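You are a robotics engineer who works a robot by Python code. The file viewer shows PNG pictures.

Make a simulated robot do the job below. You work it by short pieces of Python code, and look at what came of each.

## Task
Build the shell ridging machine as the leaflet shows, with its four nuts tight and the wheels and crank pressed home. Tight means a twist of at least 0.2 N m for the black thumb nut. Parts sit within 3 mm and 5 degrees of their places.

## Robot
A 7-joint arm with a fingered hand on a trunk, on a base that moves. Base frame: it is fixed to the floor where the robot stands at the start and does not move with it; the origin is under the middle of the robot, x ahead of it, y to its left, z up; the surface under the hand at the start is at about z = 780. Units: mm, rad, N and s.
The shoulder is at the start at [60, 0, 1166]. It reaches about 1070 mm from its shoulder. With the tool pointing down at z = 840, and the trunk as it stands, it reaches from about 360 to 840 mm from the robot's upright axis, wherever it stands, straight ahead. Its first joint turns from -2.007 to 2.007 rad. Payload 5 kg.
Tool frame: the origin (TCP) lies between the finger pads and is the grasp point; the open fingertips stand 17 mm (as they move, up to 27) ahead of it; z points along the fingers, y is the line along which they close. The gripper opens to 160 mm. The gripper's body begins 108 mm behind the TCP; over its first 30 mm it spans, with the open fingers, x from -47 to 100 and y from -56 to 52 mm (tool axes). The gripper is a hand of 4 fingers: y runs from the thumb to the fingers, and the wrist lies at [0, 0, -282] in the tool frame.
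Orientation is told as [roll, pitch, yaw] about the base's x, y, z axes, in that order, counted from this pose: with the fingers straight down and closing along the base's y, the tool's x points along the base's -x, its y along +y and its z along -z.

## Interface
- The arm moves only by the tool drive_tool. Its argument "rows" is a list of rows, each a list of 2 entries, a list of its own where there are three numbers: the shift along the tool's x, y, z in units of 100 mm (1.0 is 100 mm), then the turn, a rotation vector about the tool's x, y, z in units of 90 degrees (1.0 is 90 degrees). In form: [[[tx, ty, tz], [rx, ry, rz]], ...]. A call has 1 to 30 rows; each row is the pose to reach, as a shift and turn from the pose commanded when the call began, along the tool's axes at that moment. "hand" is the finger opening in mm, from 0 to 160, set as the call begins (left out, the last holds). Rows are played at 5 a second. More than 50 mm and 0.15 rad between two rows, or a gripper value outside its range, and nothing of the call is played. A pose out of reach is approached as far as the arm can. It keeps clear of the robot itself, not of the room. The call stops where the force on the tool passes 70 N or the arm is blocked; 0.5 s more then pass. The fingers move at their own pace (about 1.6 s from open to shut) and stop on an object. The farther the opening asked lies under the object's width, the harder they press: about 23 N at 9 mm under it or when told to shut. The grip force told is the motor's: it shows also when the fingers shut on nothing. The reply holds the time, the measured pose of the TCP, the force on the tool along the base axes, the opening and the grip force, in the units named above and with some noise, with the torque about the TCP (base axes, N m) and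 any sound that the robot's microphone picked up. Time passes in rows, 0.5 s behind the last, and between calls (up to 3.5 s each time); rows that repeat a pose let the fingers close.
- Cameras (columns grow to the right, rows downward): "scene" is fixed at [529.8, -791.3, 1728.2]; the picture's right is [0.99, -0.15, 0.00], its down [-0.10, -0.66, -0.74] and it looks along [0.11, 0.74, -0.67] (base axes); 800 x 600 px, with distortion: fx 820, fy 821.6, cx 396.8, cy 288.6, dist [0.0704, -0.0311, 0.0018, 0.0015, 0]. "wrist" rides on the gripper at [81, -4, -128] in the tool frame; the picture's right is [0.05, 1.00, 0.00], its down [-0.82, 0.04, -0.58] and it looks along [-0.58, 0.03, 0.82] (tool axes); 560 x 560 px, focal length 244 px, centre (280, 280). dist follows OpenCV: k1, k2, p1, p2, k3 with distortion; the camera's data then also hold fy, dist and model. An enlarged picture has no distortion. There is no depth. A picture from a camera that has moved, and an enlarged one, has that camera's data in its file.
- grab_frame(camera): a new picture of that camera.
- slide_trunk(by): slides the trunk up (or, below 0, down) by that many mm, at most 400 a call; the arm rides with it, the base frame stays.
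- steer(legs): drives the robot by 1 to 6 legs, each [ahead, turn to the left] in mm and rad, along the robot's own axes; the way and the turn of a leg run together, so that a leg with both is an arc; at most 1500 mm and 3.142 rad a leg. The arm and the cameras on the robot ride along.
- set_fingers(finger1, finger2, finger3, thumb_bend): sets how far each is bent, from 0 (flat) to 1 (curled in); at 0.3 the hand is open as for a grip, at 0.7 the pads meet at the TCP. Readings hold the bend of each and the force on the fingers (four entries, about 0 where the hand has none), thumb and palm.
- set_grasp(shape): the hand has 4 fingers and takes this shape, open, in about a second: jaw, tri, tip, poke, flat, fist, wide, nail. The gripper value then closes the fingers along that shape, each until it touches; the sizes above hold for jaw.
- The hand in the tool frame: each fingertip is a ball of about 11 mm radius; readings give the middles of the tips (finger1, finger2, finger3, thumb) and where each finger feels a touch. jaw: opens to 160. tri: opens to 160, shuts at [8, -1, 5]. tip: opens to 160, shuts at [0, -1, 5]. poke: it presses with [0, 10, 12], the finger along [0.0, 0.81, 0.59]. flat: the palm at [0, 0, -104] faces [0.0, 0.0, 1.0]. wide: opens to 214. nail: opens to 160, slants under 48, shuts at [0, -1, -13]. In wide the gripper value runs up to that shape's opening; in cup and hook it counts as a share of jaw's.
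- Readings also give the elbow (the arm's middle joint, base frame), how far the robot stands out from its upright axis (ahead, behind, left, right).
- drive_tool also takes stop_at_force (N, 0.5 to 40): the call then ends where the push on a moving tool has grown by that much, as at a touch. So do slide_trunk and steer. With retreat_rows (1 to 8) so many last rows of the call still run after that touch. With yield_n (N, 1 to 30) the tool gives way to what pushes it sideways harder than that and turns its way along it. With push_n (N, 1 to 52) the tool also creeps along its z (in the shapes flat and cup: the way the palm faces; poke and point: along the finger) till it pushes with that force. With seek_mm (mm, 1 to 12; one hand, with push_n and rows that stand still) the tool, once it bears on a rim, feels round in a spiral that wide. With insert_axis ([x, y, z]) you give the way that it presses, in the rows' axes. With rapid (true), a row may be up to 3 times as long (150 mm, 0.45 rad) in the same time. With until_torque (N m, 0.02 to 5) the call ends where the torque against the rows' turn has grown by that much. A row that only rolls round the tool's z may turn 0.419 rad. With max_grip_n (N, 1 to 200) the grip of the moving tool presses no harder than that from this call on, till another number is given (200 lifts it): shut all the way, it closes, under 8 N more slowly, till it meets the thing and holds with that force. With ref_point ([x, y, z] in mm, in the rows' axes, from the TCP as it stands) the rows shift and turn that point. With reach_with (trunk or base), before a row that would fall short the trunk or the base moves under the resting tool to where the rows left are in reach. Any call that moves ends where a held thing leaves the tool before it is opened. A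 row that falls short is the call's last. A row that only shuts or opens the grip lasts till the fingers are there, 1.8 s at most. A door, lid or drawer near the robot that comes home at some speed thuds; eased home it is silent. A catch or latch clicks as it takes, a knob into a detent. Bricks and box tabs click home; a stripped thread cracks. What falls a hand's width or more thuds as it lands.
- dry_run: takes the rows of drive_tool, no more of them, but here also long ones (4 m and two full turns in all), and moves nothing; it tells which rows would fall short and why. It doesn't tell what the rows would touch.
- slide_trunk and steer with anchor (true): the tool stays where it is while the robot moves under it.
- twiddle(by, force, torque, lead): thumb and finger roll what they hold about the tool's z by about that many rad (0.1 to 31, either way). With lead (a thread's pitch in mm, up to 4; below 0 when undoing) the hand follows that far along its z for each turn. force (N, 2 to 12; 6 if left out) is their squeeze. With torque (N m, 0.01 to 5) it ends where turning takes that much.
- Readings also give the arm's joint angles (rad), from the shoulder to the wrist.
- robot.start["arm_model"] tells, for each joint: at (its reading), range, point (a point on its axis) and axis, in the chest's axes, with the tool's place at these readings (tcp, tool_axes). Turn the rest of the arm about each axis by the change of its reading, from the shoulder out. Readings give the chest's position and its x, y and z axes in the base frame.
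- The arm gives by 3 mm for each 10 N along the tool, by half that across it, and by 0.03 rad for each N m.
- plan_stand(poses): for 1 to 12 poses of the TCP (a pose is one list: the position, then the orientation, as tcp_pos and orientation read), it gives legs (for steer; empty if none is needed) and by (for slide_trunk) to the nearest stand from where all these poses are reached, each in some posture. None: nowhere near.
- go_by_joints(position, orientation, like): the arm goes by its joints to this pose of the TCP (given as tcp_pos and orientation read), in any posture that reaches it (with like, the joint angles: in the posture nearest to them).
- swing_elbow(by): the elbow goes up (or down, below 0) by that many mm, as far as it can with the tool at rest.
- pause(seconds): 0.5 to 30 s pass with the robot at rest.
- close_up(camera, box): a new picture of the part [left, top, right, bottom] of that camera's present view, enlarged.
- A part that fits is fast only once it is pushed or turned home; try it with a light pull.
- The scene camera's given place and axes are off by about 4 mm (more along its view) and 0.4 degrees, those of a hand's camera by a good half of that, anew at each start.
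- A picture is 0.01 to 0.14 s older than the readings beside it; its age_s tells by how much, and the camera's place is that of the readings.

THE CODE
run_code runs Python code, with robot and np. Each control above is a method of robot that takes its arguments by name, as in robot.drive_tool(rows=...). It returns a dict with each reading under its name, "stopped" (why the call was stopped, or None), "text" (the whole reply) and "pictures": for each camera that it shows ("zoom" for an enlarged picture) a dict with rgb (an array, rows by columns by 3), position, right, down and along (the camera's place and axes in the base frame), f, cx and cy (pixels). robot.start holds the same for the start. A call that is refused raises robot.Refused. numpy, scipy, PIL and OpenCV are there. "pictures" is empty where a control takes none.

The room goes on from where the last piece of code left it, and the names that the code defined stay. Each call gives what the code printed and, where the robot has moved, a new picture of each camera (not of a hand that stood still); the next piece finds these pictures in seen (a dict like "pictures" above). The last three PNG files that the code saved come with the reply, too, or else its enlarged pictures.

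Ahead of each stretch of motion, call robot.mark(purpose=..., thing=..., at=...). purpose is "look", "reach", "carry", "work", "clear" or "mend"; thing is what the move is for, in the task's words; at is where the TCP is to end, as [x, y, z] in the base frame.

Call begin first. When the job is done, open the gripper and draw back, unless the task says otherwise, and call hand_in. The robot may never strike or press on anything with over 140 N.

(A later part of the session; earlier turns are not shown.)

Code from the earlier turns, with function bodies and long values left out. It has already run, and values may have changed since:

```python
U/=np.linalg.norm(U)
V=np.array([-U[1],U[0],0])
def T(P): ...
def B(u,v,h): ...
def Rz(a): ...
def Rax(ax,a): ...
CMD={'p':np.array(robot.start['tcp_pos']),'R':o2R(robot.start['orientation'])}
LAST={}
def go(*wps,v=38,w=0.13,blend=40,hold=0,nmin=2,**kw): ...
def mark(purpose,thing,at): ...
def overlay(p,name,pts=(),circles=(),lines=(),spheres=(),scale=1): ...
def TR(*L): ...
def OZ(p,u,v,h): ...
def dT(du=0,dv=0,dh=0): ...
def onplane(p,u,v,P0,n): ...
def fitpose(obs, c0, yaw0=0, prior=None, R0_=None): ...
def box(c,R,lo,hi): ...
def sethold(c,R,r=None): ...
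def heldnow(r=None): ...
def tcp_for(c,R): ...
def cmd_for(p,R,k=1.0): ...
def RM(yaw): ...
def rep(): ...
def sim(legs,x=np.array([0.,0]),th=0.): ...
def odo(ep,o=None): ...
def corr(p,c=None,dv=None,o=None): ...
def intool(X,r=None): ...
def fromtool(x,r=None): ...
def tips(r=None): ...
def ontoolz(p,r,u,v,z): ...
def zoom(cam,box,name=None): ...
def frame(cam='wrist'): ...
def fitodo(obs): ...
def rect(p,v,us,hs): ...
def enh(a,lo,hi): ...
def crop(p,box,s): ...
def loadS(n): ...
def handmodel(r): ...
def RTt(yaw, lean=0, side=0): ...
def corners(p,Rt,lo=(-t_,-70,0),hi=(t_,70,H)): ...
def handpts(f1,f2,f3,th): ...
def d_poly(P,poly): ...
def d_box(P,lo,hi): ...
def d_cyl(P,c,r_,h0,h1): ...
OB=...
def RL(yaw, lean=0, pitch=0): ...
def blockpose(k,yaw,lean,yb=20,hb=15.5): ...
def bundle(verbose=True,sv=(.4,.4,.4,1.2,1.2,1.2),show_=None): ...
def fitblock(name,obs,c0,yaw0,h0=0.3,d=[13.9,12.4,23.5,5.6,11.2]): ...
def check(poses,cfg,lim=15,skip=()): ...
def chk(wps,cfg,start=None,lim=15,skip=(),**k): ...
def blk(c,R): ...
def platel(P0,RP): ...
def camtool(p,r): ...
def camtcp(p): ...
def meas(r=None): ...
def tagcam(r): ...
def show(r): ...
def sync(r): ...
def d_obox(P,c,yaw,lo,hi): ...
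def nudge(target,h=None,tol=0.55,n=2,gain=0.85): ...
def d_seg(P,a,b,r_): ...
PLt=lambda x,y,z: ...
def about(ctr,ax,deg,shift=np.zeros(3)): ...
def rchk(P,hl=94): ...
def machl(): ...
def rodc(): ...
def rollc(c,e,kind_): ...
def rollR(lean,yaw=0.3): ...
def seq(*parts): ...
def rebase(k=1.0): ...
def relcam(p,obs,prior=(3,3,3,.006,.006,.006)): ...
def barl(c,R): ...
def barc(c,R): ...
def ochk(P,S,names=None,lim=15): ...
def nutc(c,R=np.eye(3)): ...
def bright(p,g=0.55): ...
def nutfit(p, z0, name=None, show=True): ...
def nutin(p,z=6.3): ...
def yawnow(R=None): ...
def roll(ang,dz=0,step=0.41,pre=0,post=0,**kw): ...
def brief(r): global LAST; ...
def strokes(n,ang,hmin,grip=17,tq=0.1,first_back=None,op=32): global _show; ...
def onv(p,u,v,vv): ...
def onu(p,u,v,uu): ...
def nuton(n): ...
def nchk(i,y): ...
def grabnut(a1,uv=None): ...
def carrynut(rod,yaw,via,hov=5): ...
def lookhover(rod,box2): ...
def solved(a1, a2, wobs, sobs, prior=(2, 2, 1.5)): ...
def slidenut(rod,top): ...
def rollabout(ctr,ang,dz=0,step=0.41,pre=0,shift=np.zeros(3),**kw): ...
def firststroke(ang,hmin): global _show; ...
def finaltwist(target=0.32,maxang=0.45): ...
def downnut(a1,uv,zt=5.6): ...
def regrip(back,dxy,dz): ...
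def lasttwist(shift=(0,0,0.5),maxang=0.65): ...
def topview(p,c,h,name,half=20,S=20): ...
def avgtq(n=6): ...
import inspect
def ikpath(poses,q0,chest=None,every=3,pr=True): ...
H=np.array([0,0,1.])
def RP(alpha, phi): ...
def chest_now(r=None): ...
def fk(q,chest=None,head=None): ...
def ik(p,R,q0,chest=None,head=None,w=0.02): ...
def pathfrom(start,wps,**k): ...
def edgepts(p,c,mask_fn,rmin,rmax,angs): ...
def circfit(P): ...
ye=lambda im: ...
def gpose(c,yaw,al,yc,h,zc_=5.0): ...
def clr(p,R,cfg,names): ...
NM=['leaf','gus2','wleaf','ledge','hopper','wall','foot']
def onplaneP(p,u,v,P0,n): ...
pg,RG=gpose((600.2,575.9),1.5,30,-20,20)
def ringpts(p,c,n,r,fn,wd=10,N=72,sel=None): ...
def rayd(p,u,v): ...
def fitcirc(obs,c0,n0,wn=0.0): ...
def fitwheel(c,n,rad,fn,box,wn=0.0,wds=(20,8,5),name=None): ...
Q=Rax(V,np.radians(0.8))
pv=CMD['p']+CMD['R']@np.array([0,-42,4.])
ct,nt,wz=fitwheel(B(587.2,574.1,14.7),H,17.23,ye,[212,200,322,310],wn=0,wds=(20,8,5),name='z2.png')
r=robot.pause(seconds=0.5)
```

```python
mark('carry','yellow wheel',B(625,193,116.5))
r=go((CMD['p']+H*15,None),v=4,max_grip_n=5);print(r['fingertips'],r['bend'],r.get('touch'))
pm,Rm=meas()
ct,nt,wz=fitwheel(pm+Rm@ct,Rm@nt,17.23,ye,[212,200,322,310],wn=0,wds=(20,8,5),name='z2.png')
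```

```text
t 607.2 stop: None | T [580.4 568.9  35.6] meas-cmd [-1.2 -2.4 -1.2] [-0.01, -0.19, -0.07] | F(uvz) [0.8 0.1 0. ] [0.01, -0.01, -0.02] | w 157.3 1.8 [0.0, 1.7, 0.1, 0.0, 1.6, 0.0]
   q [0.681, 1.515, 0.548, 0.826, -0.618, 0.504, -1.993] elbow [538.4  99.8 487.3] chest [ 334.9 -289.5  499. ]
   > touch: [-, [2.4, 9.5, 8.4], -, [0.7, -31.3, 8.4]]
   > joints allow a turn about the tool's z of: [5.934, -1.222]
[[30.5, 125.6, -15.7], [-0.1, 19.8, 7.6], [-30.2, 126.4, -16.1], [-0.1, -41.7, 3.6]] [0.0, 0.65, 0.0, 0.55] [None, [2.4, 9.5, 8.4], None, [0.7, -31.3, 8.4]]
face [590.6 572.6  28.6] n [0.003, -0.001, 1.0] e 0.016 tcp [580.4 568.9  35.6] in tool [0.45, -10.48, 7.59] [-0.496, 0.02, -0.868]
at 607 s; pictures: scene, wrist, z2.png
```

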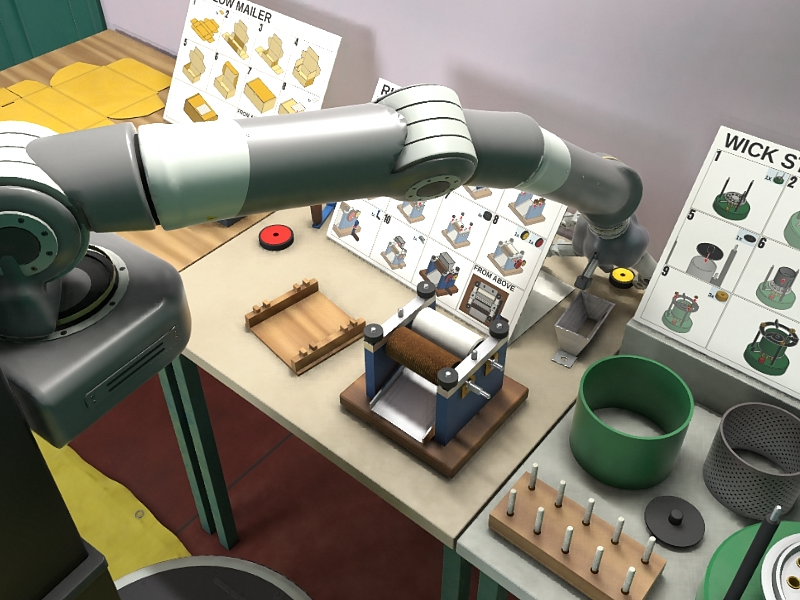

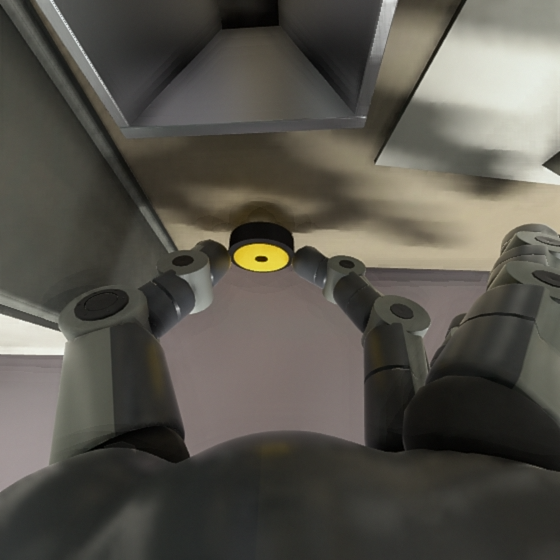

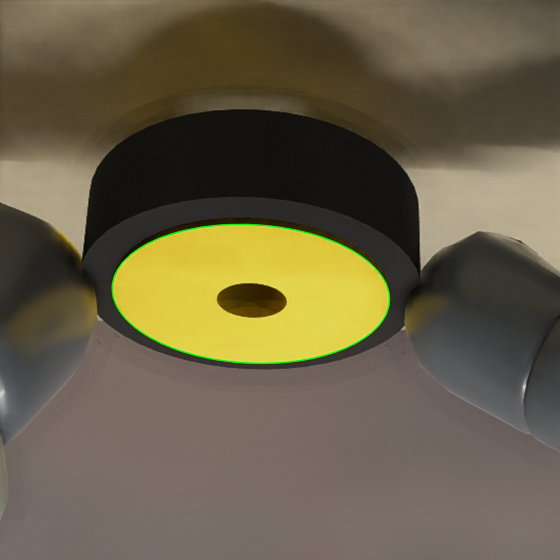

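```python
r=robot.set_fingers(finger2=0.70,thumb_bend=0.60);show(r);print(r['fingertips'],r['bend'],r.get('touch'))
pm,Rm=meas()
ct,nt,wz=fitwheel(pm+Rm@ct,Rm@nt,17.23,ye,[212,200,322,310],wn=0,wds=(20,8,5),name='z2.png')
```

```text
t 608.1 stop: None | T [580.3 569.1  35.5] meas-cmd [-1.3 -2.2 -1.3] [-0.01, -0.19, -0.07] | F(uvz) [-0.5  0.   0.4] [0.01, 0.03, 0.0] | w 155.4 1.9 [0.1, 2.1, 0.0, 0.0, 1.9, 0.0]
   q [0.681, 1.515, 0.548, 0.824, -0.618, 0.504, -1.995] elbow [538.4  99.8 487.3] chest [ 334.8 -289.3  499. ]
   > mean force: [0.34, -0.48, -0.16]
   > touch: [-, [2.3, 11.8, 9.2], -, [1.4, -30.2, 7.5]]
[[30.5, 125.6, -15.7], [-0.3, 19.4, 7.8], [-30.2, 126.4, -16.1], [0.1, -40.6, 4.3]] [0.0, 0.65, 0.0, 0.56] [None, [2.3, 11.8, 9.2], None, [1.4, -30.2, 7.5]]
face [589.1 573.   28. ] n [-0.018, -0.001, 1.0] e 0.015 tcp [580.3 569.1  35.5] in tool [0.49, -9.14, 8.22] [-0.496, 0.04, -0.867]
at 608 s; pictures: scene, wrist, z2.png
```

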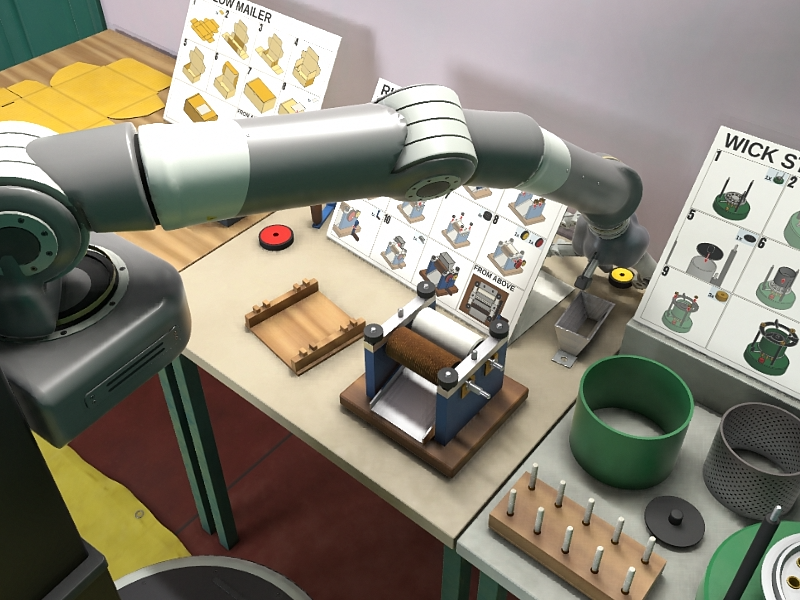

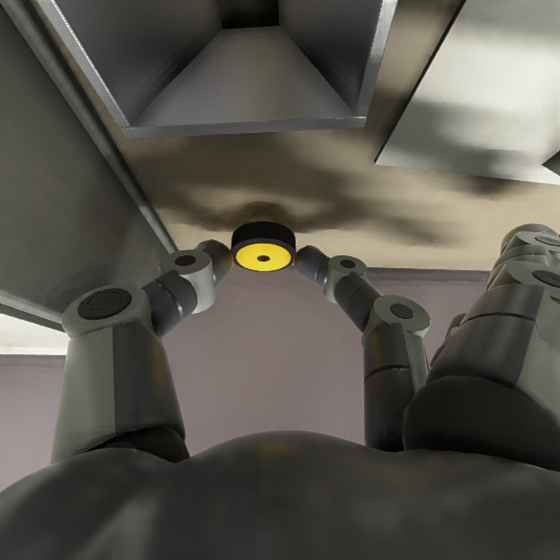

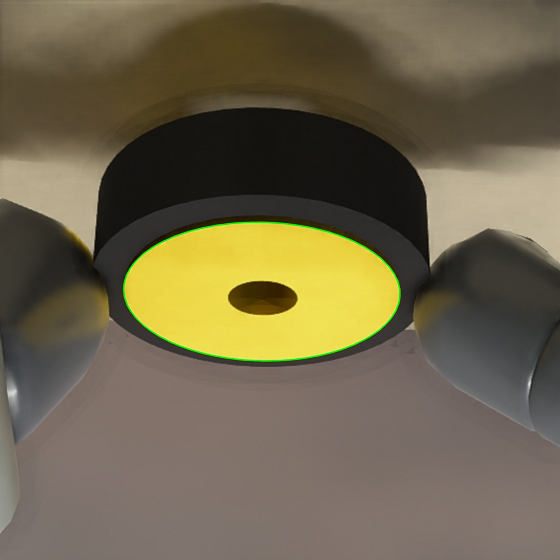

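```python
sync(LAST)
r=go((B(581,578,58),RG),v=7,max_grip_n=10);print(r['fingertips'],r['bend'],r.get('touch'))
pm,Rm=meas()
ct,nt,wz=fitwheel(pm+Rm@ct,Rm@nt,17.23,ye,[212,200,322,310],wn=0,wds=(20,8,5),name='z2.png')
```

```text
t 609.6 stop: None | T [581.7 577.   57.8] meas-cmd [ 0.7 -1.  -0.2] [0.11, 0.27, -0.14] | F(uvz) [ 0.6 -0.7  0.3] [0.01, 0.01, -0.03] | w 155.4 1.7 [0.0, 2.0, 0.0, 0.1, 1.9, 0.0]
   q [0.667, 1.477, 0.531, 0.836, -0.625, 0.517, -1.972] elbow [532.2 105.7 501.1] chest [ 335.  -289.3  499. ]
   > touch: [-, [2.1, 11.3, 9.5], -, [1.2, -29.6, 8.0]]
   > joints allow a turn about the tool's z of: [5.76, -1.222]
[[30.5, 125.6, -15.7], [-0.3, 19.4, 7.8], [-30.2, 126.4, -16.1], [0.1, -40.6, 4.3]] [0.0, 0.65, 0.0, 0.56] [None, [2.1, 11.3, 9.5], None, [1.2, -29.6, 8.0]]
face [590.7 581.   50.3] n [-0.035, -0.006, 0.999] e 0.011 tcp [581.7 577.   57.8] in tool [0.48, -9.15, 8.27] [-0.497, 0.04, -0.867]
at 610 s; pictures: scene, wrist, z2.png
```

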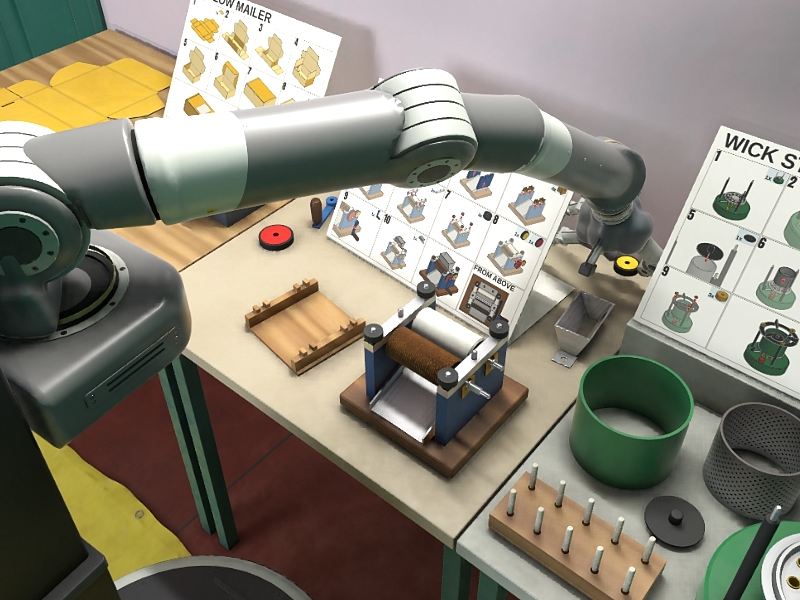

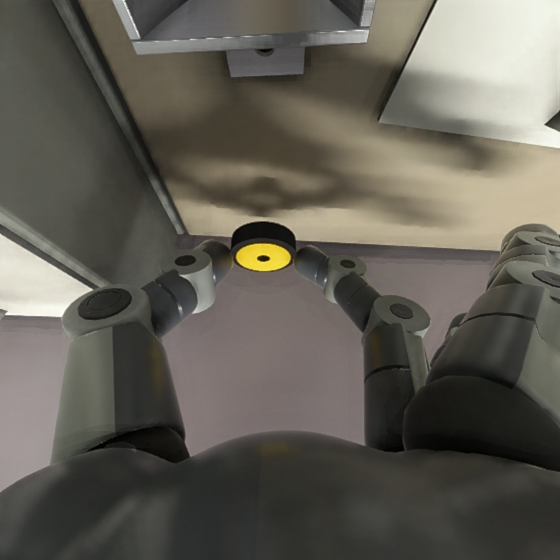

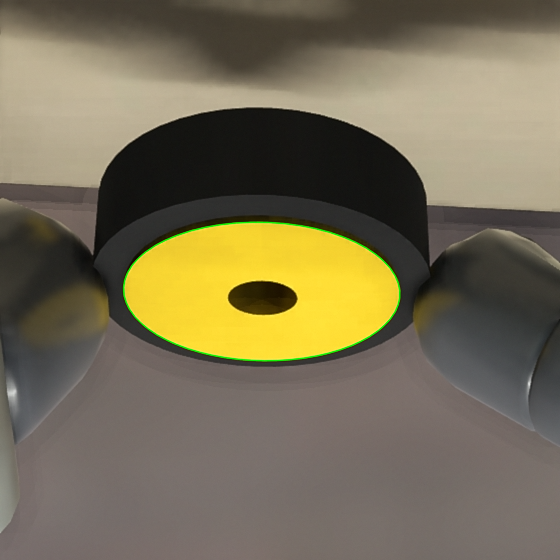

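```python
r=robot.set_fingers(finger2=0.70,thumb_bend=0.60);show(r);print(r['fingertips'],r['bend'],r.get('touch'))
pm,Rm=meas()
ct,nt,wz=fitwheel(pm+Rm@ct,Rm@nt,17.23,ye,[212,200,322,310],wn=0,wds=(20,8,5),name='z2.png')
```

```text
t 610.9 stop: None | T [581.6 577.   57.9] meas-cmd [ 0.6 -1.  -0.1] [0.12, 0.26, -0.13] | F(uvz) [-0.4 -0.   0.1] [0.01, 0.02, -0.01] | w 146.1 0.0 [0.0, 0.1, 0.1, 0.0, 0.0, 0.0]
   q [0.667, 1.477, 0.531, 0.836, -0.623, 0.515, -1.972] elbow [532.2 105.7 501.1] chest [ 334.9 -289.4  499. ]
   > mean force: [0.13, 0.1, 0.04]
[[30.5, 125.6, -15.7], [-0.2, 16.0, 7.7], [-30.2, 126.4, -16.1], [-0.4, -31.5, 3.9]] [0.0, 0.67, 0.0, 0.61] None
face [591.6 583.   48.1] n [-0.047, -0.07, 0.996] e 0.392 tcp [581.6 577.   57.9] in tool [-0.13, -10.25, 11.38] [-0.441, 0.054, -0.896]
at 611 s; pictures: scene, wrist, z2.png
```

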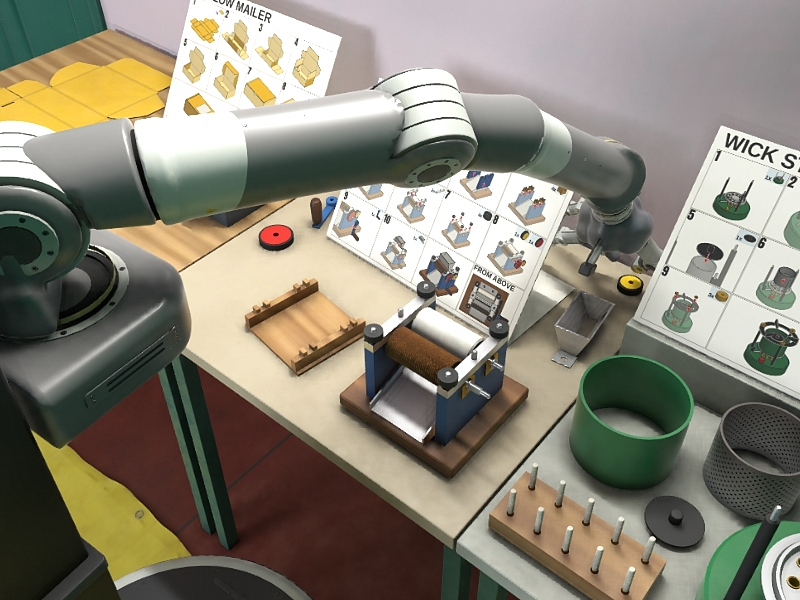

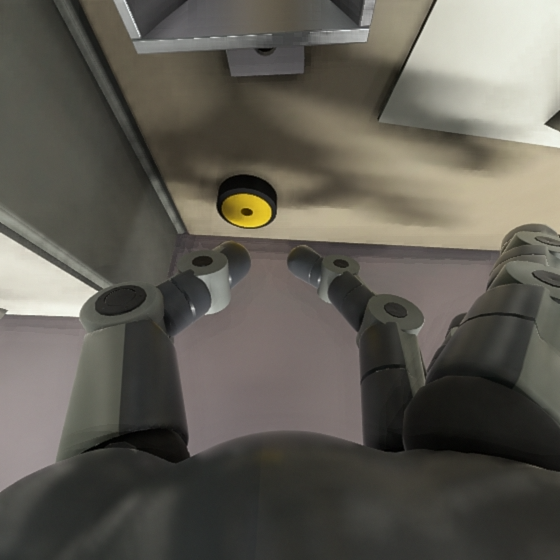

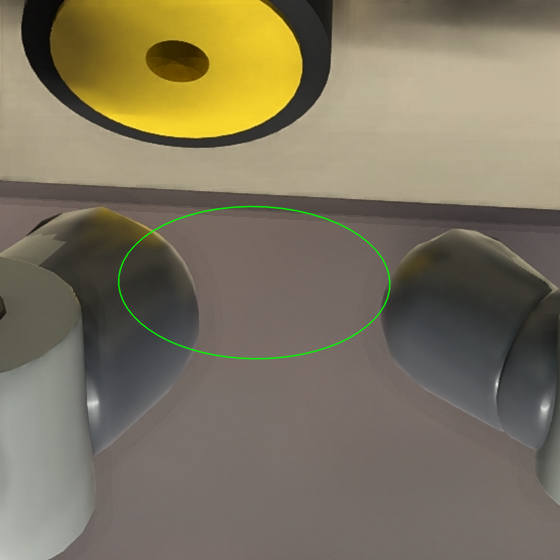

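```python
w0=seen['wrist']|{'ep':2}
c=B(*OZ(w0,247,212,14.3)[:2],14.3)
ct,nt,wz=fitwheel(c,H,17.23,ye,[200,160,295,255],wn=50,wds=(15,8,5),name='z2.png')
pm,Rm=camtcp(wz);cw=T(pm+Rm@ct)
for yaw in (1.5,3,4.5):
  for yc in (-26,-29,-32):
    p,R=gpose(cw,yaw,30,yc,20.5);cfg=(125,yc+21+10.5+4,125,yc-21-12.5-2.5)
    o=clr(p,R,cfg,NM);print(yc,yaw,T(p).round(),{k:v for k,v in o.items() if v[0]<16})
```

```text
face [604.1 581.6  13.5] n [-0.004, 0.006, 1.0] e 0.019 tcp [581.6 577.   57.9] in tool [18.69, -22.83, 40.37] [-0.507, 0.008, -0.862]
-26 1.5 [578. 578.  20.] {'leaf': (7.7, 'wrist'), 'ledge': (1.9, 'thumb'), 'foot': (12.3, 'f1')}
-29 1.5 [575. 578.  20.] {'leaf': (4.9, 'wrist'), 'gus2': (15.9, 'f1'), 'ledge': (3.8, 'thumb'), 'foot': (12.2, 'f1')}
-32 1.5 [572. 578.  20.] {'leaf': (2.1, 'wrist'), 'gus2': (14.3, 'f1'), 'ledge': (5.8, 'thumb'), 'foot': (12.1, 'f1')}
-26 3 [578. 578.  20.] {'leaf': (11.1, 'wrist'), 'gus2': (14.0, 'f1'), 'ledge': (1.1, 'thumb'), 'foot': (9.8, 'f1')}
-29 3 [575. 578.  20.] {'leaf': (8.3, 'wrist'), 'gus2': (12.9, 'f1'), 'ledge': (3.0, 'thumb'), 'foot': (9.7, 'f1')}
-32 3 [572. 577.  20.] {'leaf': (5.6, 'wrist'), 'gus2': (11.8, 'f1'), 'ledge': (4.9, 'thumb'), 'foot': (9.6, 'f1')}
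-26 4.5 [578. 577.  20.] {'leaf': (14.6, 'wrist'), 'gus2': (10.8, 'f1'), 'ledge': (0.3, 'thumb'), 'foot': (7.8, 'f1')}
-29 4.5 [575. 577.  20.] {'leaf': (11.8, 'wrist'), 'gus2': (9.7, 'f1'), 'ledge': (2.2, 'thumb'), 'foot': (7.7, 'f1')}
-32 4.5 [572. 577.  20.] {'leaf': (8.9, 'wrist'), 'gus2': (8.7, 'f1'), 'ledge': (4.1, 'thumb'), 'foot': (7.6, 'f1')}
at 611 s; pictures: z2.png
```

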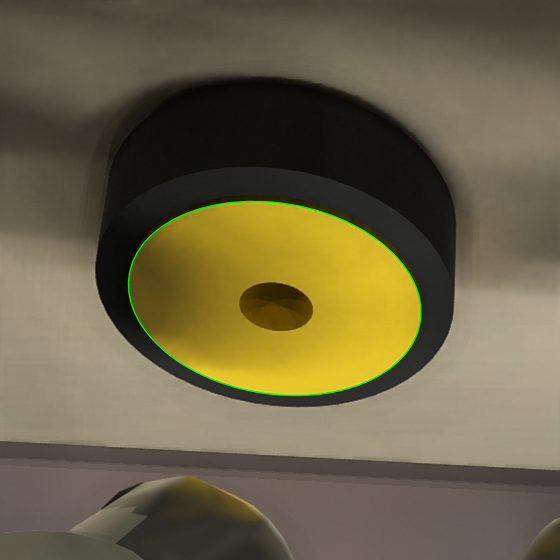

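```python
mark('mend','yellow wheel',gpose(cw,3.5,28,-28,19)[0])
r=robot.set_fingers(finger2=0.712,thumb_bend=0.437);show(r);print(r['fingertips'],r['bend'])
sync(r)
p,RG=gpose(cw,3.5,28,-28.3,29,4.5);print(T(p))
w1=[(p+H*15,RG),(p,RG)]
m=chk(w1,(125,8,125,-65),lim=16,skip=('table',))
if m>2:
    r=go(*w1,v=9,blend=6,max_grip_n=8,stop_at_force=4);print(r['fingertips'],r.get('touch'))
    ct,nt,wz=fitwheel(B(*cw),H,17.23,ye,[180,185,290,295],wn=50,wds=(20,8,5),name='z2.png')
    ft=np.array(r['fingertips']);print('f2 c',(ft[1]-ct)@nt,'thumb c',(ft[3]-ct)@nt,'f1 c',(ft[0]-ct)@nt,'along',((ft[1]+ft[3])/2-ct)@np.cross([0,1,0],nt),'gaps',ft[1][1]-10.5-ct[1]-21,ct[1]-21-ft[3][1]-12.5)
```

```text
t 612.2 stop: None | T [581.6 577.   57.9] meas-cmd [ 0.6 -1.  -0.1] [0.12, 0.26, -0.13] | F(uvz) [-0.1  0.1  0.1] [0.0, -0.04, 0.02] | w 178.3 0.0 [0.0, 0.1, 0.0, 0.0, 0.1, 0.1]
   q [0.667, 1.477, 0.531, 0.836, -0.623, 0.515, -1.972] elbow [532.2 105.7 501.1] chest [ 334.9 -289.4  499. ]
   > mean force: [-0.01, -0.08, -0.15]
[[30.5, 125.6, -15.7], [0.2, 8.5, 4.3], [-30.2, 126.4, -16.1], [0.2, -63.9, 4.5]] [0.0, 0.71, 0.0, 0.46]
[576.  577.8  29. ]
clear: {'leaf': (9.0, 'wrist', [576.0, 578.0, 29.0]), 'ledge': (2.9, 'thumb', [576.0, 578.0, 29.0]), 'gus2': (15.1, 'f1', [576.0, 578.0, 29.0])}
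t 614.0 stop: None | T [575.8 581.5  29. ] meas-cmd [-0.2  3.7 -0. ] [0.24, -0.14, 0.16] | F(uvz) [-0.4 -1.  -0.4] [-0.03, -0.01, -0.01] | w 182.0 0.1 [0.0, 0.0, 0.0, 0.0, 0.0, 0.0]
   q [0.63, 1.574, 0.553, 0.682, -0.637, 0.611, -2.084] elbow [517.8 109.2 461.1] chest [ 334.8 -289.3  499. ]
   > joints allow a turn about the tool's z of: [5.76, -1.047]
[[30.5, 125.6, -15.7], [0.2, 8.5, 4.3], [-30.2, 126.4, -16.1], [0.6, -68.3, 4.5]] None
face [603.8 583.1  13. ] n [-0.002, -0.003, 1.0] e 0.013 tcp [575.8 581.5  29. ] in tool [7.67, -28.0, 14.08] [-0.47, -0.001, -0.883]
f2 c 12.115508954116065 thumb c 11.807938848962422 f1 c 15.438441393530445 along 1.871552378138156 gaps 4.997211725454957 6.802788274545037
at 614 s; pictures: scene, wrist, z2.png
```

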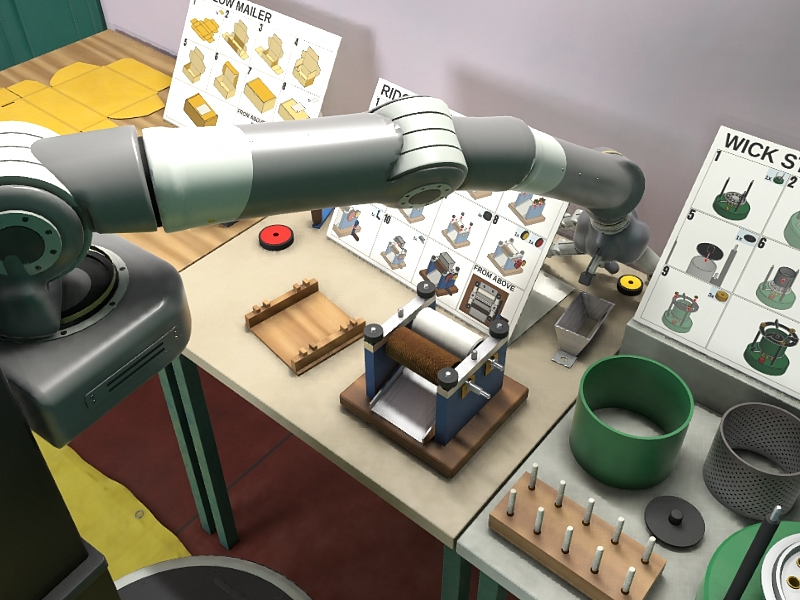

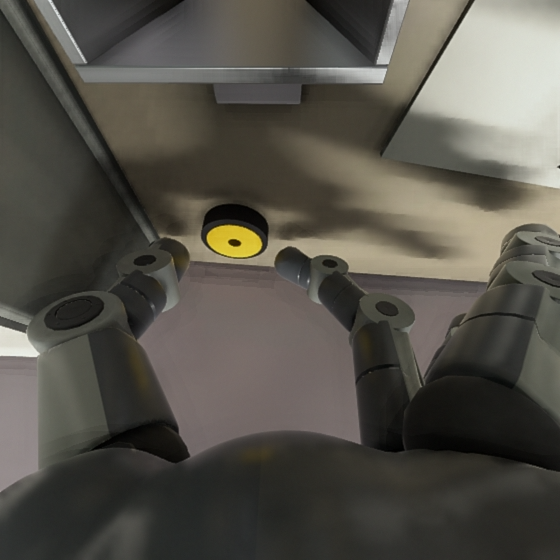

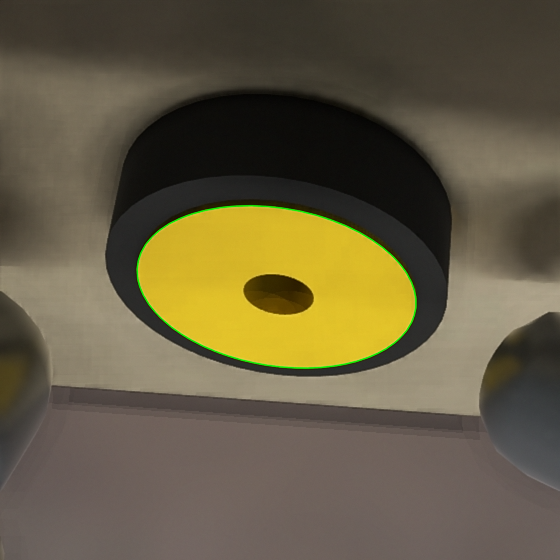

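```python
r=robot.set_fingers(finger2=0.733,thumb_bend=0.455);print(r['fingertips'],r['bend']);LAST.update({k:r[k] for k in ('fingertips','bend')})
ft=np.array(r['fingertips'])
Q=Rax(V,-np.radians(1.5));pv=CMD['p']+CMD['R']@np.array([0,4,3.3])
f2c=(ft[1]-ct)@nt;print('f2c',f2c)
r=go((pv+Q@(CMD['p']-pv)-H*(f2c-0.3)-V*1.7-U*0.6,Q@CMD['R']),v=2.5,stop_at_force=3);print(r['fingertips'],r.get('touch'))
def gaps(r,ct,nt,rad=21):
    ft=np.array(r['fingertips']);print('f2 c %.1f thumb c %.1f f1 c %.1f along %.1f gaps %.1f %.1f'%((ft[1]-ct)@nt,(ft[3]-ct)@nt,(ft[0]-ct)@nt,((ft[1]+ft[3])/2-ct)@np.cross([0,1,0],nt),ft[1][1]-10.5-ct[1]-rad,ct[1]-rad-ft[3][1]-12.5))
ct,nt,wz=fitwheel(B(603.8,583.1,13),H,17.23,ye,[180,200,290,310],wn=50,wds=(20,8,5),name='z2.png');gaps(r,ct,nt)
```

```text
[[30.5, 125.6, -15.7], [0.1, 3.7, 3.2], [-30.2, 126.4, -16.1], [0.3, -63.0, 4.0]] [0.0, 0.73, 0.0, 0.46]
f2c 13.136973231158619
t 617.0 stop: None | T [574.2 578.3  17.5] meas-cmd [-1.1  2.2  1.2] [0.03, 0.02, 0.2] | F(uvz) [-0.3 -0.4 -0.1] [-0.02, 0.01, -0.03] | w 177.5 0.0 [0.0, 0.0, 0.0, 0.0, 0.0, 0.1]
   q [0.613, 1.588, 0.527, 0.681, -0.644, 0.583, -2.053] elbow [511.5 113.9 456.8] chest [ 334.7 -289.3  499. ]
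   > joints allow a turn about the tool's z of: [5.76, -1.047]
[[30.5, 125.6, -15.7], [0.1, 4.7, 1.5], [-30.2, 126.4, -16.1], [0.3, -63.0, 4.0]] None
face [603.  581.7  14.3] n [0.0, -0.002, 1.0] e 0.014 tcp [574.2 578.3  17.5] in tool [0.46, -28.92, 4.18] [-0.467, -0.026, -0.884]
f2 c 1.7 thumb c 1.1 f1 c -0.4 along -0.4 gaps 2.1 0.6
at 617 s; pictures: scene, wrist, z2.png
```

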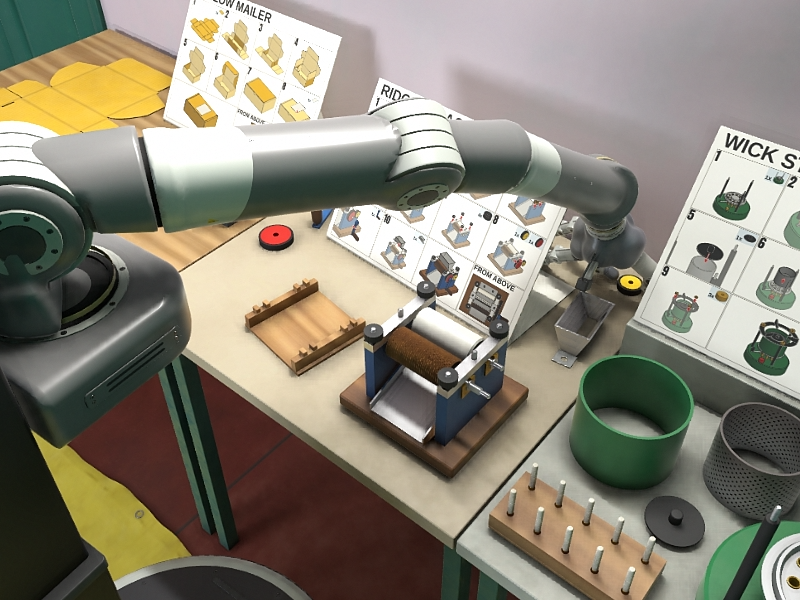

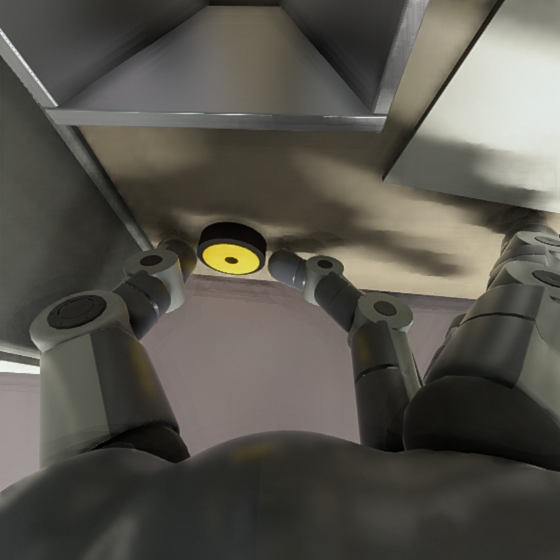

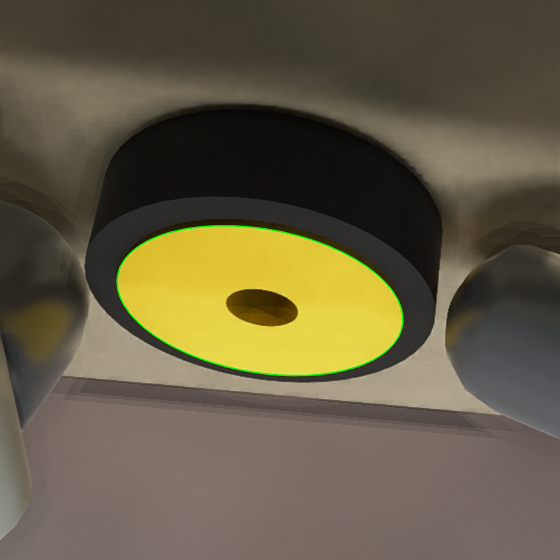

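```python
r=go((CMD['p']-H*1.4,None),v=0.7,nmin=2,stop_at_force=1.5);print(r['fingertips'],r.get('touch'))
ct,nt,wz=fitwheel(B(603,581.7,14.3),H,17.23,ye,[180,200,290,310],wn=50,wds=(20,8,5),name='z2.png');gaps(r,ct,nt)
```

```text
t 618.1 stop: stopped in row 3: the force on the tool changed by as much as was asked; the commanded pose now lies on the row's line, as far along as the tool got | T [574.6 578.5  17.5] meas-cmd [0. 0. 0.] [0.0, 0.0, 0.0] | F(uvz) [-0.4 -0.2  0. ] [-0.03, -0.02, 0.03] | w 177.5 0.0 [0.0, 0.1, 0.0, 0.0, 0.0, 0.0]
   q [0.613, 1.59, 0.529, 0.677, -0.644, 0.585, -2.054] elbow [511.5 113.9 456.8] chest [ 334.8 -289.3  499. ]
   > joints allow a turn about the tool's z of: [5.76, -1.047]
[[30.5, 125.6, -15.7], [0.1, 4.7, 1.5], [-30.2, 126.4, -16.1], [0.3, -63.0, 4.0]] None
face [603.3 581.6  14.1] n [0.0, -0.002, 1.0] e 0.014 tcp [574.6 578.5  17.5] in tool [0.88, -28.73, 4.24] [-0.466, -0.026, -0.884]
f2 c 1.9 thumb c 1.4 f1 c -0.2 along -0.1 gaps 1.9 0.8
at 618 s; pictures: scene, wrist, z2.png
```

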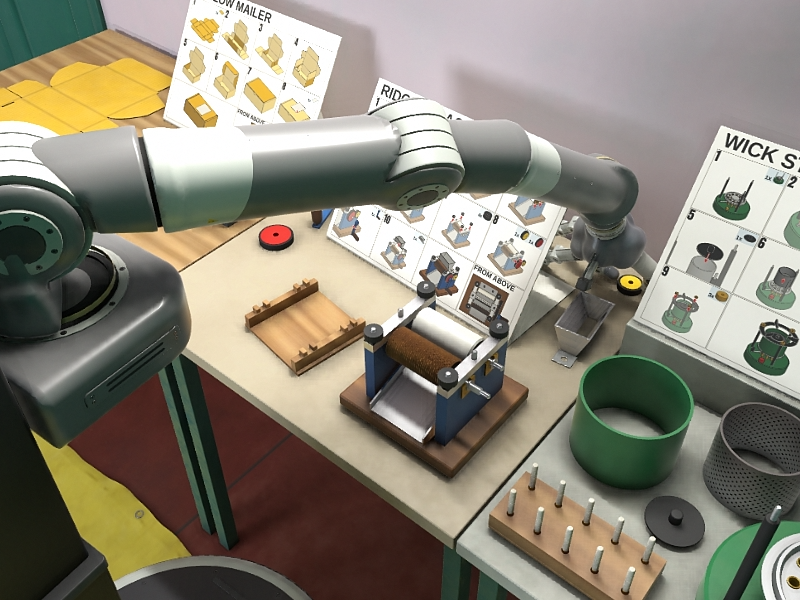

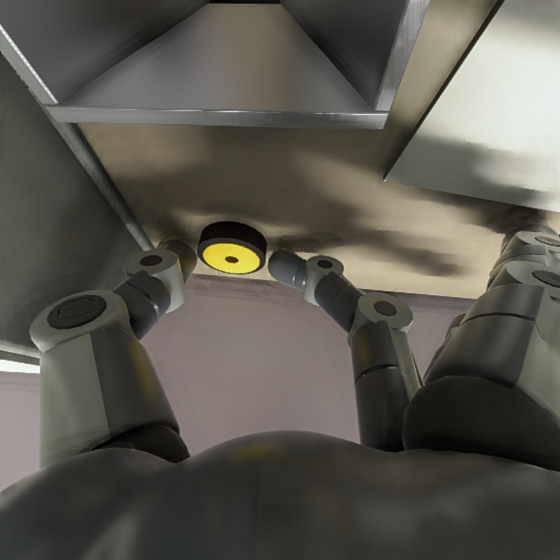

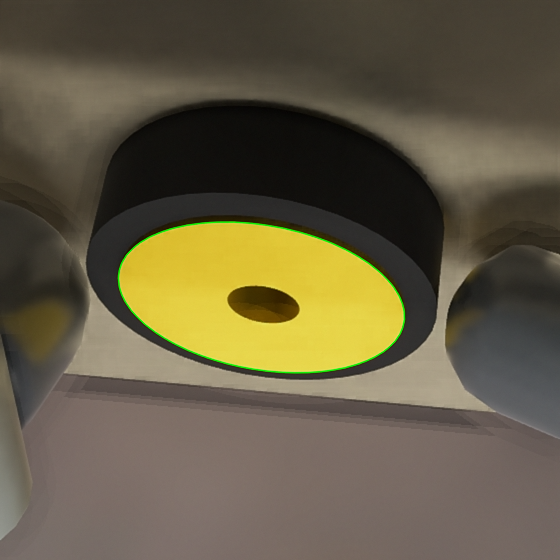

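```python
r=go((CMD['p']-H*1.3,None),v=1.3,nmin=2);print(r['fingertips'],r.get('touch'))
ct,nt,wz=fitwheel(B(603,581.7,14.3),H,17.23,ye,[180,200,290,310],wn=50,wds=(20,8,5),name='z2.png');gaps(r,ct,nt)
```

```text
t 619.2 stop: None | T [574.8 578.   16.6] meas-cmd [ 0.2 -0.5  0.4] [0.01, -0.07, -0.02] | F(uvz) [-0.4  1.2  1.2] [-0.02, -0.06, 0.03] | w 178.2 0.0 [0.0, 0.0, 0.0, 0.0, 0.6, 0.1]
   q [0.613, 1.588, 0.525, 0.682, -0.646, 0.579, -2.049] elbow [511.5 113.9 456.8] chest [ 334.8 -289.4  499. ]
   > touch: [-, -, -, [8.0, -71.7, 18.0]]
   > joints allow a turn about the tool's z of: [5.76, -1.047]
[[30.5, 125.6, -15.7], [0.1, 4.7, 1.5], [-30.2, 126.4, -16.1], [0.2, -64.0, 3.8]] [None, None, None, [8.0, -71.7, 18.0]]
face [604.1 581.7  14.2] n [0.0, -0.003, 1.0] e 0.012 tcp [574.8 578.   16.6] in tool [-0.08, -29.48, 3.65] [-0.466, -0.027, -0.884]
f2 c 0.9 thumb c 0.7 f1 c -1.4 along -0.7 gaps 2.7 1.0
at 619 s; pictures: scene, wrist, z2.png
```

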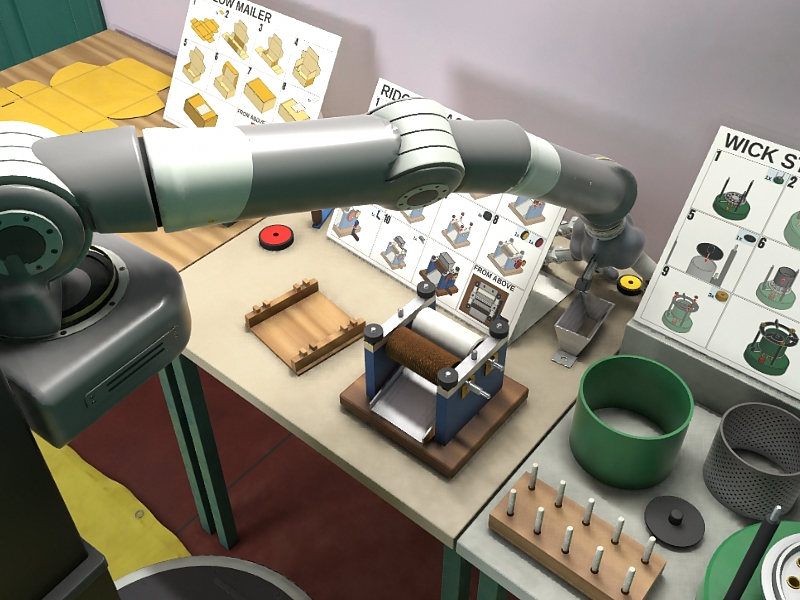

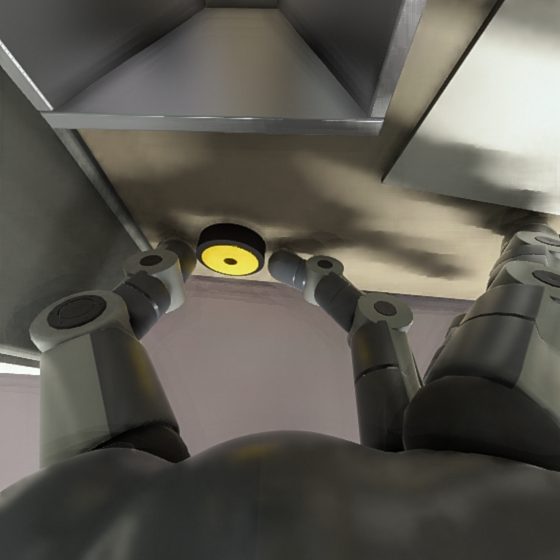

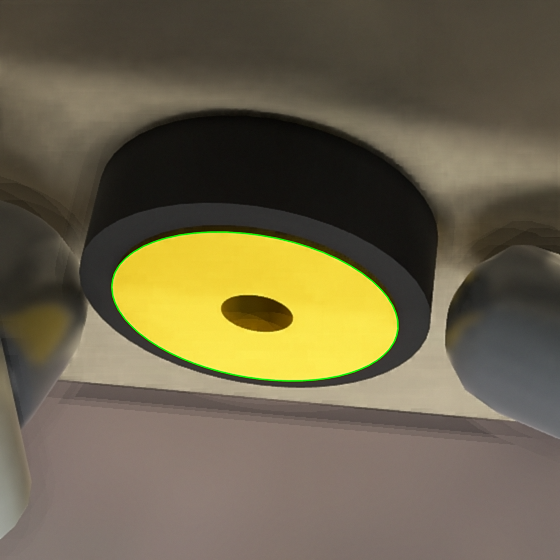

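```python
r=robot.set_fingers(finger2=0.785,thumb_bend=0.505);show(r);print(r['fingertips'],r.get('touch'))
if min(r['finger forces'][1],r['finger forces'][4])<2.0:
    r=robot.pause(seconds=0.6);show(r);print(r['fingertips'],r.get('touch'))
ct,nt,wz=fitwheel(B(604,581.7,14.2),H,17.23,ye,[180,200,290,310],wn=0,wds=(20,8,5),name='z1.png');gaps(r,ct,nt)
if min(r['finger forces'][1],r['finger forces'][4])>1.8 and abs(nt[1]+0.027)<0.05:
    mark('carry','yellow wheel',B(625,193,116.5))
    r=go((CMD['p']+H*12,None),v=4);print(r['fingertips'],r.get('touch'))
    pm,Rm=meas()
    ct,nt,wz=fitwheel(pm+Rm@ct,Rm@nt,17.23,ye,[180,200,290,310],wn=0,wds=(20,8,5),name='z2.png');gaps(r,ct,nt)
```

```text
t 620.1 stop: None | T [574.5 578.   16.9] meas-cmd [-0.1 -0.5  0.7] [0.06, -0.2, -0.02] | F(uvz) [ 0.  -1.5  3. ] [-0.03, -0.21, -0.03] | w 173.5 4.3 [0.0, 2.8, 0.1, 0.0, 6.1, 0.0]
   q [0.611, 1.588, 0.522, 0.681, -0.646, 0.578, -2.046] elbow [511.5 113.9 456.8] chest [ 334.7 -289.8  499. ]
   > mean force: [0.03, -0.21, 1.81]
   > touch: [-, [1.4, -6.3, 4.5], -, [4.0, -56.7, 11.6]]
[[30.5, 125.6, -15.7], [-0.2, 3.0, 0.8], [-30.2, 126.4, -16.1], [1.1, -59.6, 4.9]] [None, [1.4, -6.3, 4.5], None, [4.0, -56.7, 11.6]]
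face [601.5 581.5  14.3] n [-0.017, -0.006, 1.0] e 0.016 tcp [574.5 578.   16.9] in tool [0.13, -27.06, 3.85] [-0.464, -0.012, -0.886]
f2 c 2.5 thumb c -1.0 f1 c 1.3 along -0.7 gaps -1.4 -1.0
t 621.4 stop: None | T [574.9 578.5  28.6] meas-cmd [ 0.3 -0.   0.4] [0.06, -0.07, -0.03] | F(uvz) [ 0.7  0.  -0.4] [-0.0, 0.01, 0.0] | w 173.4 3.8 [0.1, 2.9, 0.1, 0.0, 3.1, 0.0]
   q [0.62, 1.559, 0.522, 0.716, -0.644, 0.578, -2.039] elbow [514.8 110.2 466.2] chest [ 334.8 -289.5  499. ]
   > touch: [-, [1.5, -6.2, 4.1], -, [-0.2, -47.8, 5.7]]
   > joints allow a turn about the tool's z of: [5.76, -1.047]
[[30.5, 125.6, -15.7], [-0.2, 3.0, 0.8], [-30.2, 126.4, -16.1], [1.1, -59.6, 4.9]] [None, [1.5, -6.2, 4.1], None, [-0.2, -47.8, 5.7]]
face [601.7 581.9  25.6] n [-0.016, -0.008, 1.0] e 0.016 tcp [574.9 578.5  28.6] in tool [0.22, -26.88, 4.09] [-0.463, -0.01, -0.886]
f2 c 2.8 thumb c -0.8 f1 c 1.9 along -0.8 gaps -1.6 -0.8
at 621 s; pictures: scene, wrist, z1.png, z2.png
```

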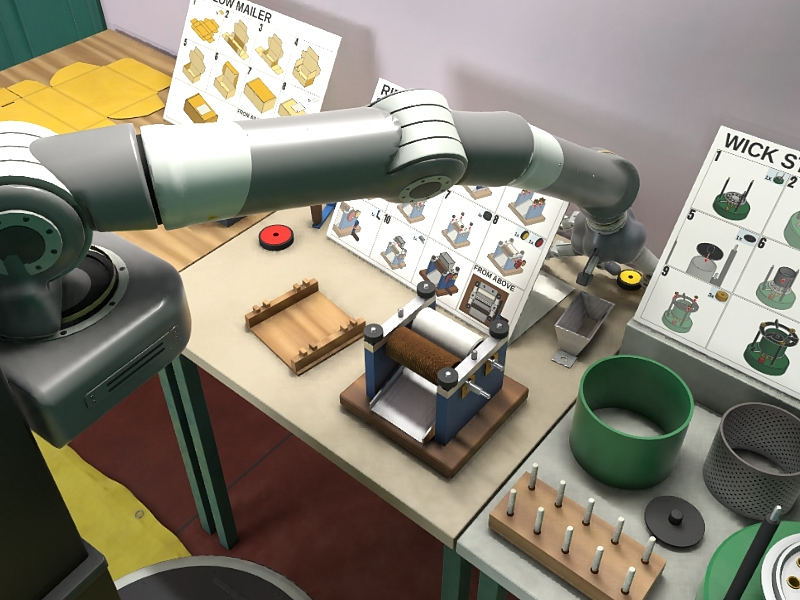

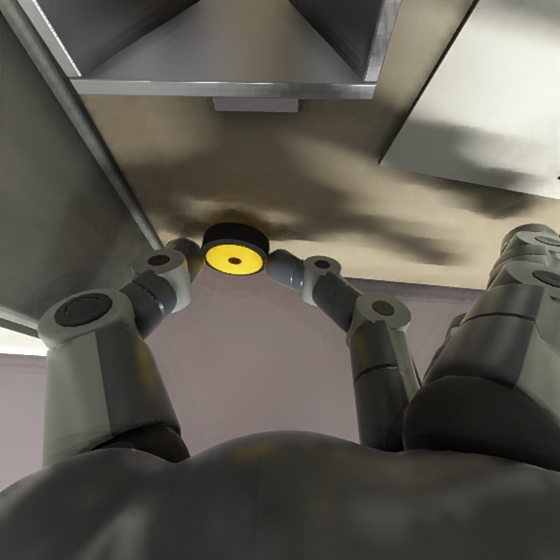

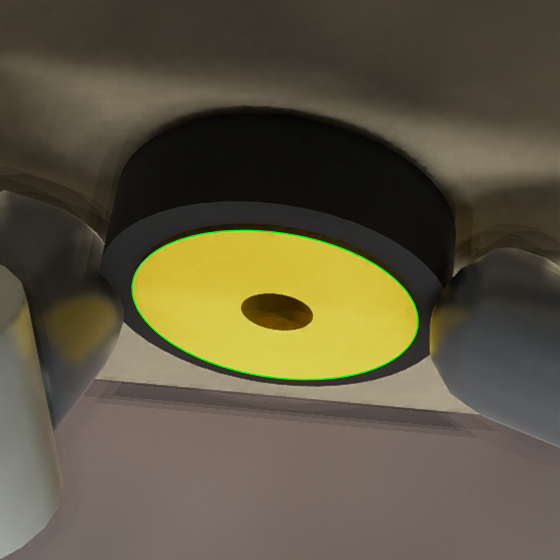

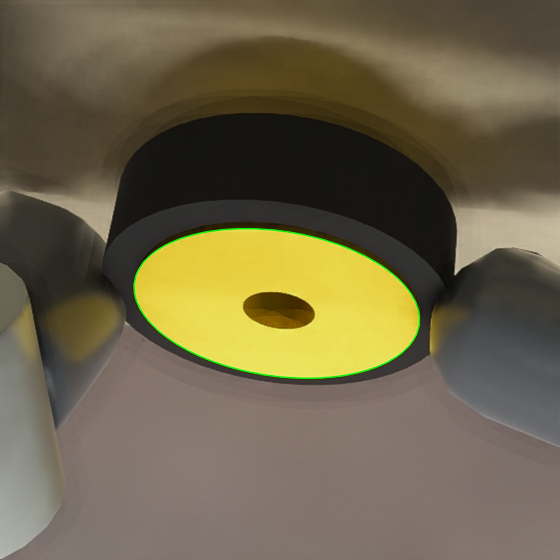

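```python
zf=zoom('wrist',[245,232,305,292]);pm,Rm=camtcp(zf);ft=np.array(LAST['fingertips'])
im=np.asarray(zf['rgb']).astype(float);zf2=dict(zf);zf2['rgb']=np.clip(255*(im/255)**0.6,0,255)
cW,nW=pm+Rm@ct,Rm@nt
overlay(zf2,'z1.png',spheres=[(pm+Rm@ft[1],10.5)],circles=[(cW-nW*1,nW,21)],pts=[pm+Rm@ft[1],pm+Rm@np.array(LAST['touch'][1])])
zt=zoom('wrist',[160,222,220,282]);im=np.asarray(zt['rgb']).astype(float);zt2=dict(zt);zt2['rgb']=np.clip(255*(im/255)**0.6,0,255)
overlay(zt2,'z2.png',spheres=[(pm+Rm@ft[3],12.5)],circles=[(cW-nW*1,nW,21)],pts=[pm+Rm@ft[3],pm+Rm@np.array(LAST['touch'][3])])
```

```text
at 621 s; pictures: z1.png, z2.png
```

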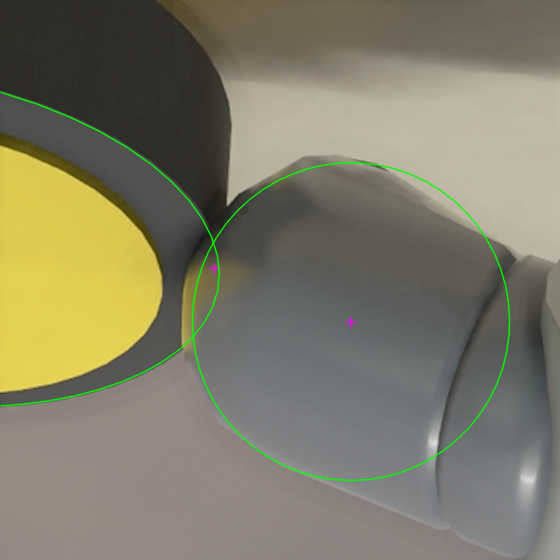

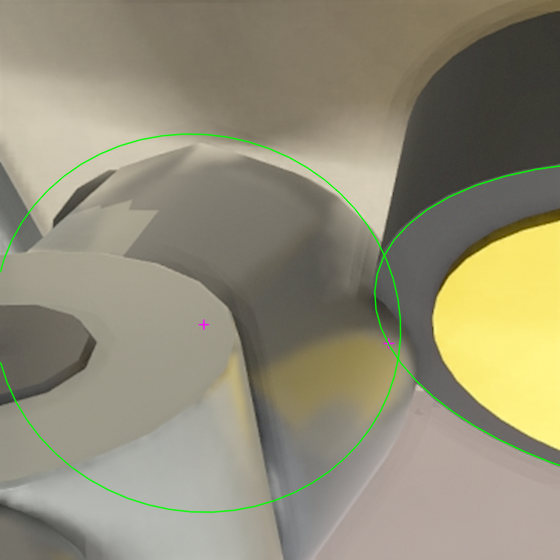

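```python
cfgY=(125,3,125,-60);Rn=CMD['R']
for h in (60,90,120,150,180,210,240,270,300,330):
    best=max(((min(v[0] for v in clr(B(u,v_,h),Rn,cfgY,['leaf','wleaf','ledge','gus2','wall']).values()),u,v_) for u in range(560,600,2) for v_ in range(570,610,5)))
    print(h,best)
def wheelpose(face,phi,ct,nt,n=None):
    # TCP pose that puts the held face centre at 'face' with its normal along n (the shaft axis); the hand leans phi from up toward the front
    n=SAX if n is None else n
    f=np.radians(phi);d=H*np.cos(f)-V*np.sin(f);d=d-n*(d@n);d/=np.linalg.norm(d)
    dt=np.array([1.,0,0])-nt*nt[0];dt/=np.linalg.norm(dt)
    R=np.column_stack([n,d,np.cross(n,d)])@np.column_stack([nt,dt,np.cross(nt,dt)]).T
    return face-R@ct,R
SAX=U*np.cos(np.radians(.3))+V*np.sin(np.radians(.3))
OB['tipW']=lambda P:d_seg(P,(584,193.4,116.5),(602,193.4,116.5))-4.5
OB['tipB']=lambda P:d_seg(P,(584,139.6,116.5),(614,139.6,116.5))-5
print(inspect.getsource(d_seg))
for phi in (20,30,40,50):
    p,R=wheelpose(B(601.5,193.4,116.5),phi,ct,nt)
    print(phi,T(p).round(),{k:v for k,v in clr(p,R,cfgY,list(OB)).items() if v[0]<22})
    q,e=ik(p,R,np.array([1.5,1.5,0.6,1.3,-0.2,1.6,-2.2]));J=fk(q)[2];print('   ',q.round(2),T(J[3]).round(),T(J[5]).round())
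```

```text
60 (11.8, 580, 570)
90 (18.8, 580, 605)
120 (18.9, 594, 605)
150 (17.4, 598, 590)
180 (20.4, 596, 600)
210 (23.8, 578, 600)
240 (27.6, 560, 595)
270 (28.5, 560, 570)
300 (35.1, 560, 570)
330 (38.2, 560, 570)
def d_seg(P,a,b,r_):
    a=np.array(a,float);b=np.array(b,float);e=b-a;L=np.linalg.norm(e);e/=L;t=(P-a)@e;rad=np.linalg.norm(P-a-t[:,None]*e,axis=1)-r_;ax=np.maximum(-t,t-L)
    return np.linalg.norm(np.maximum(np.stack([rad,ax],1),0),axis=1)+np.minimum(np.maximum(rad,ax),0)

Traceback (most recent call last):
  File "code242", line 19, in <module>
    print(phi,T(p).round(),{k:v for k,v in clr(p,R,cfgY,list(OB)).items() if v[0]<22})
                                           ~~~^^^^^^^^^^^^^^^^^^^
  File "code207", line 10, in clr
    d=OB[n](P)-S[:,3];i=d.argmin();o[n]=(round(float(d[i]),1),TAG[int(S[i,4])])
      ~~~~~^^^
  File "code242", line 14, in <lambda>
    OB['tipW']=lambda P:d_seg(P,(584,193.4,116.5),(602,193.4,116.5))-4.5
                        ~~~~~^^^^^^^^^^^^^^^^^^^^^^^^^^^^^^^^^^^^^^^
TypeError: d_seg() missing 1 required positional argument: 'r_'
at 621 s; pictures: none, as the robot has not moved
```

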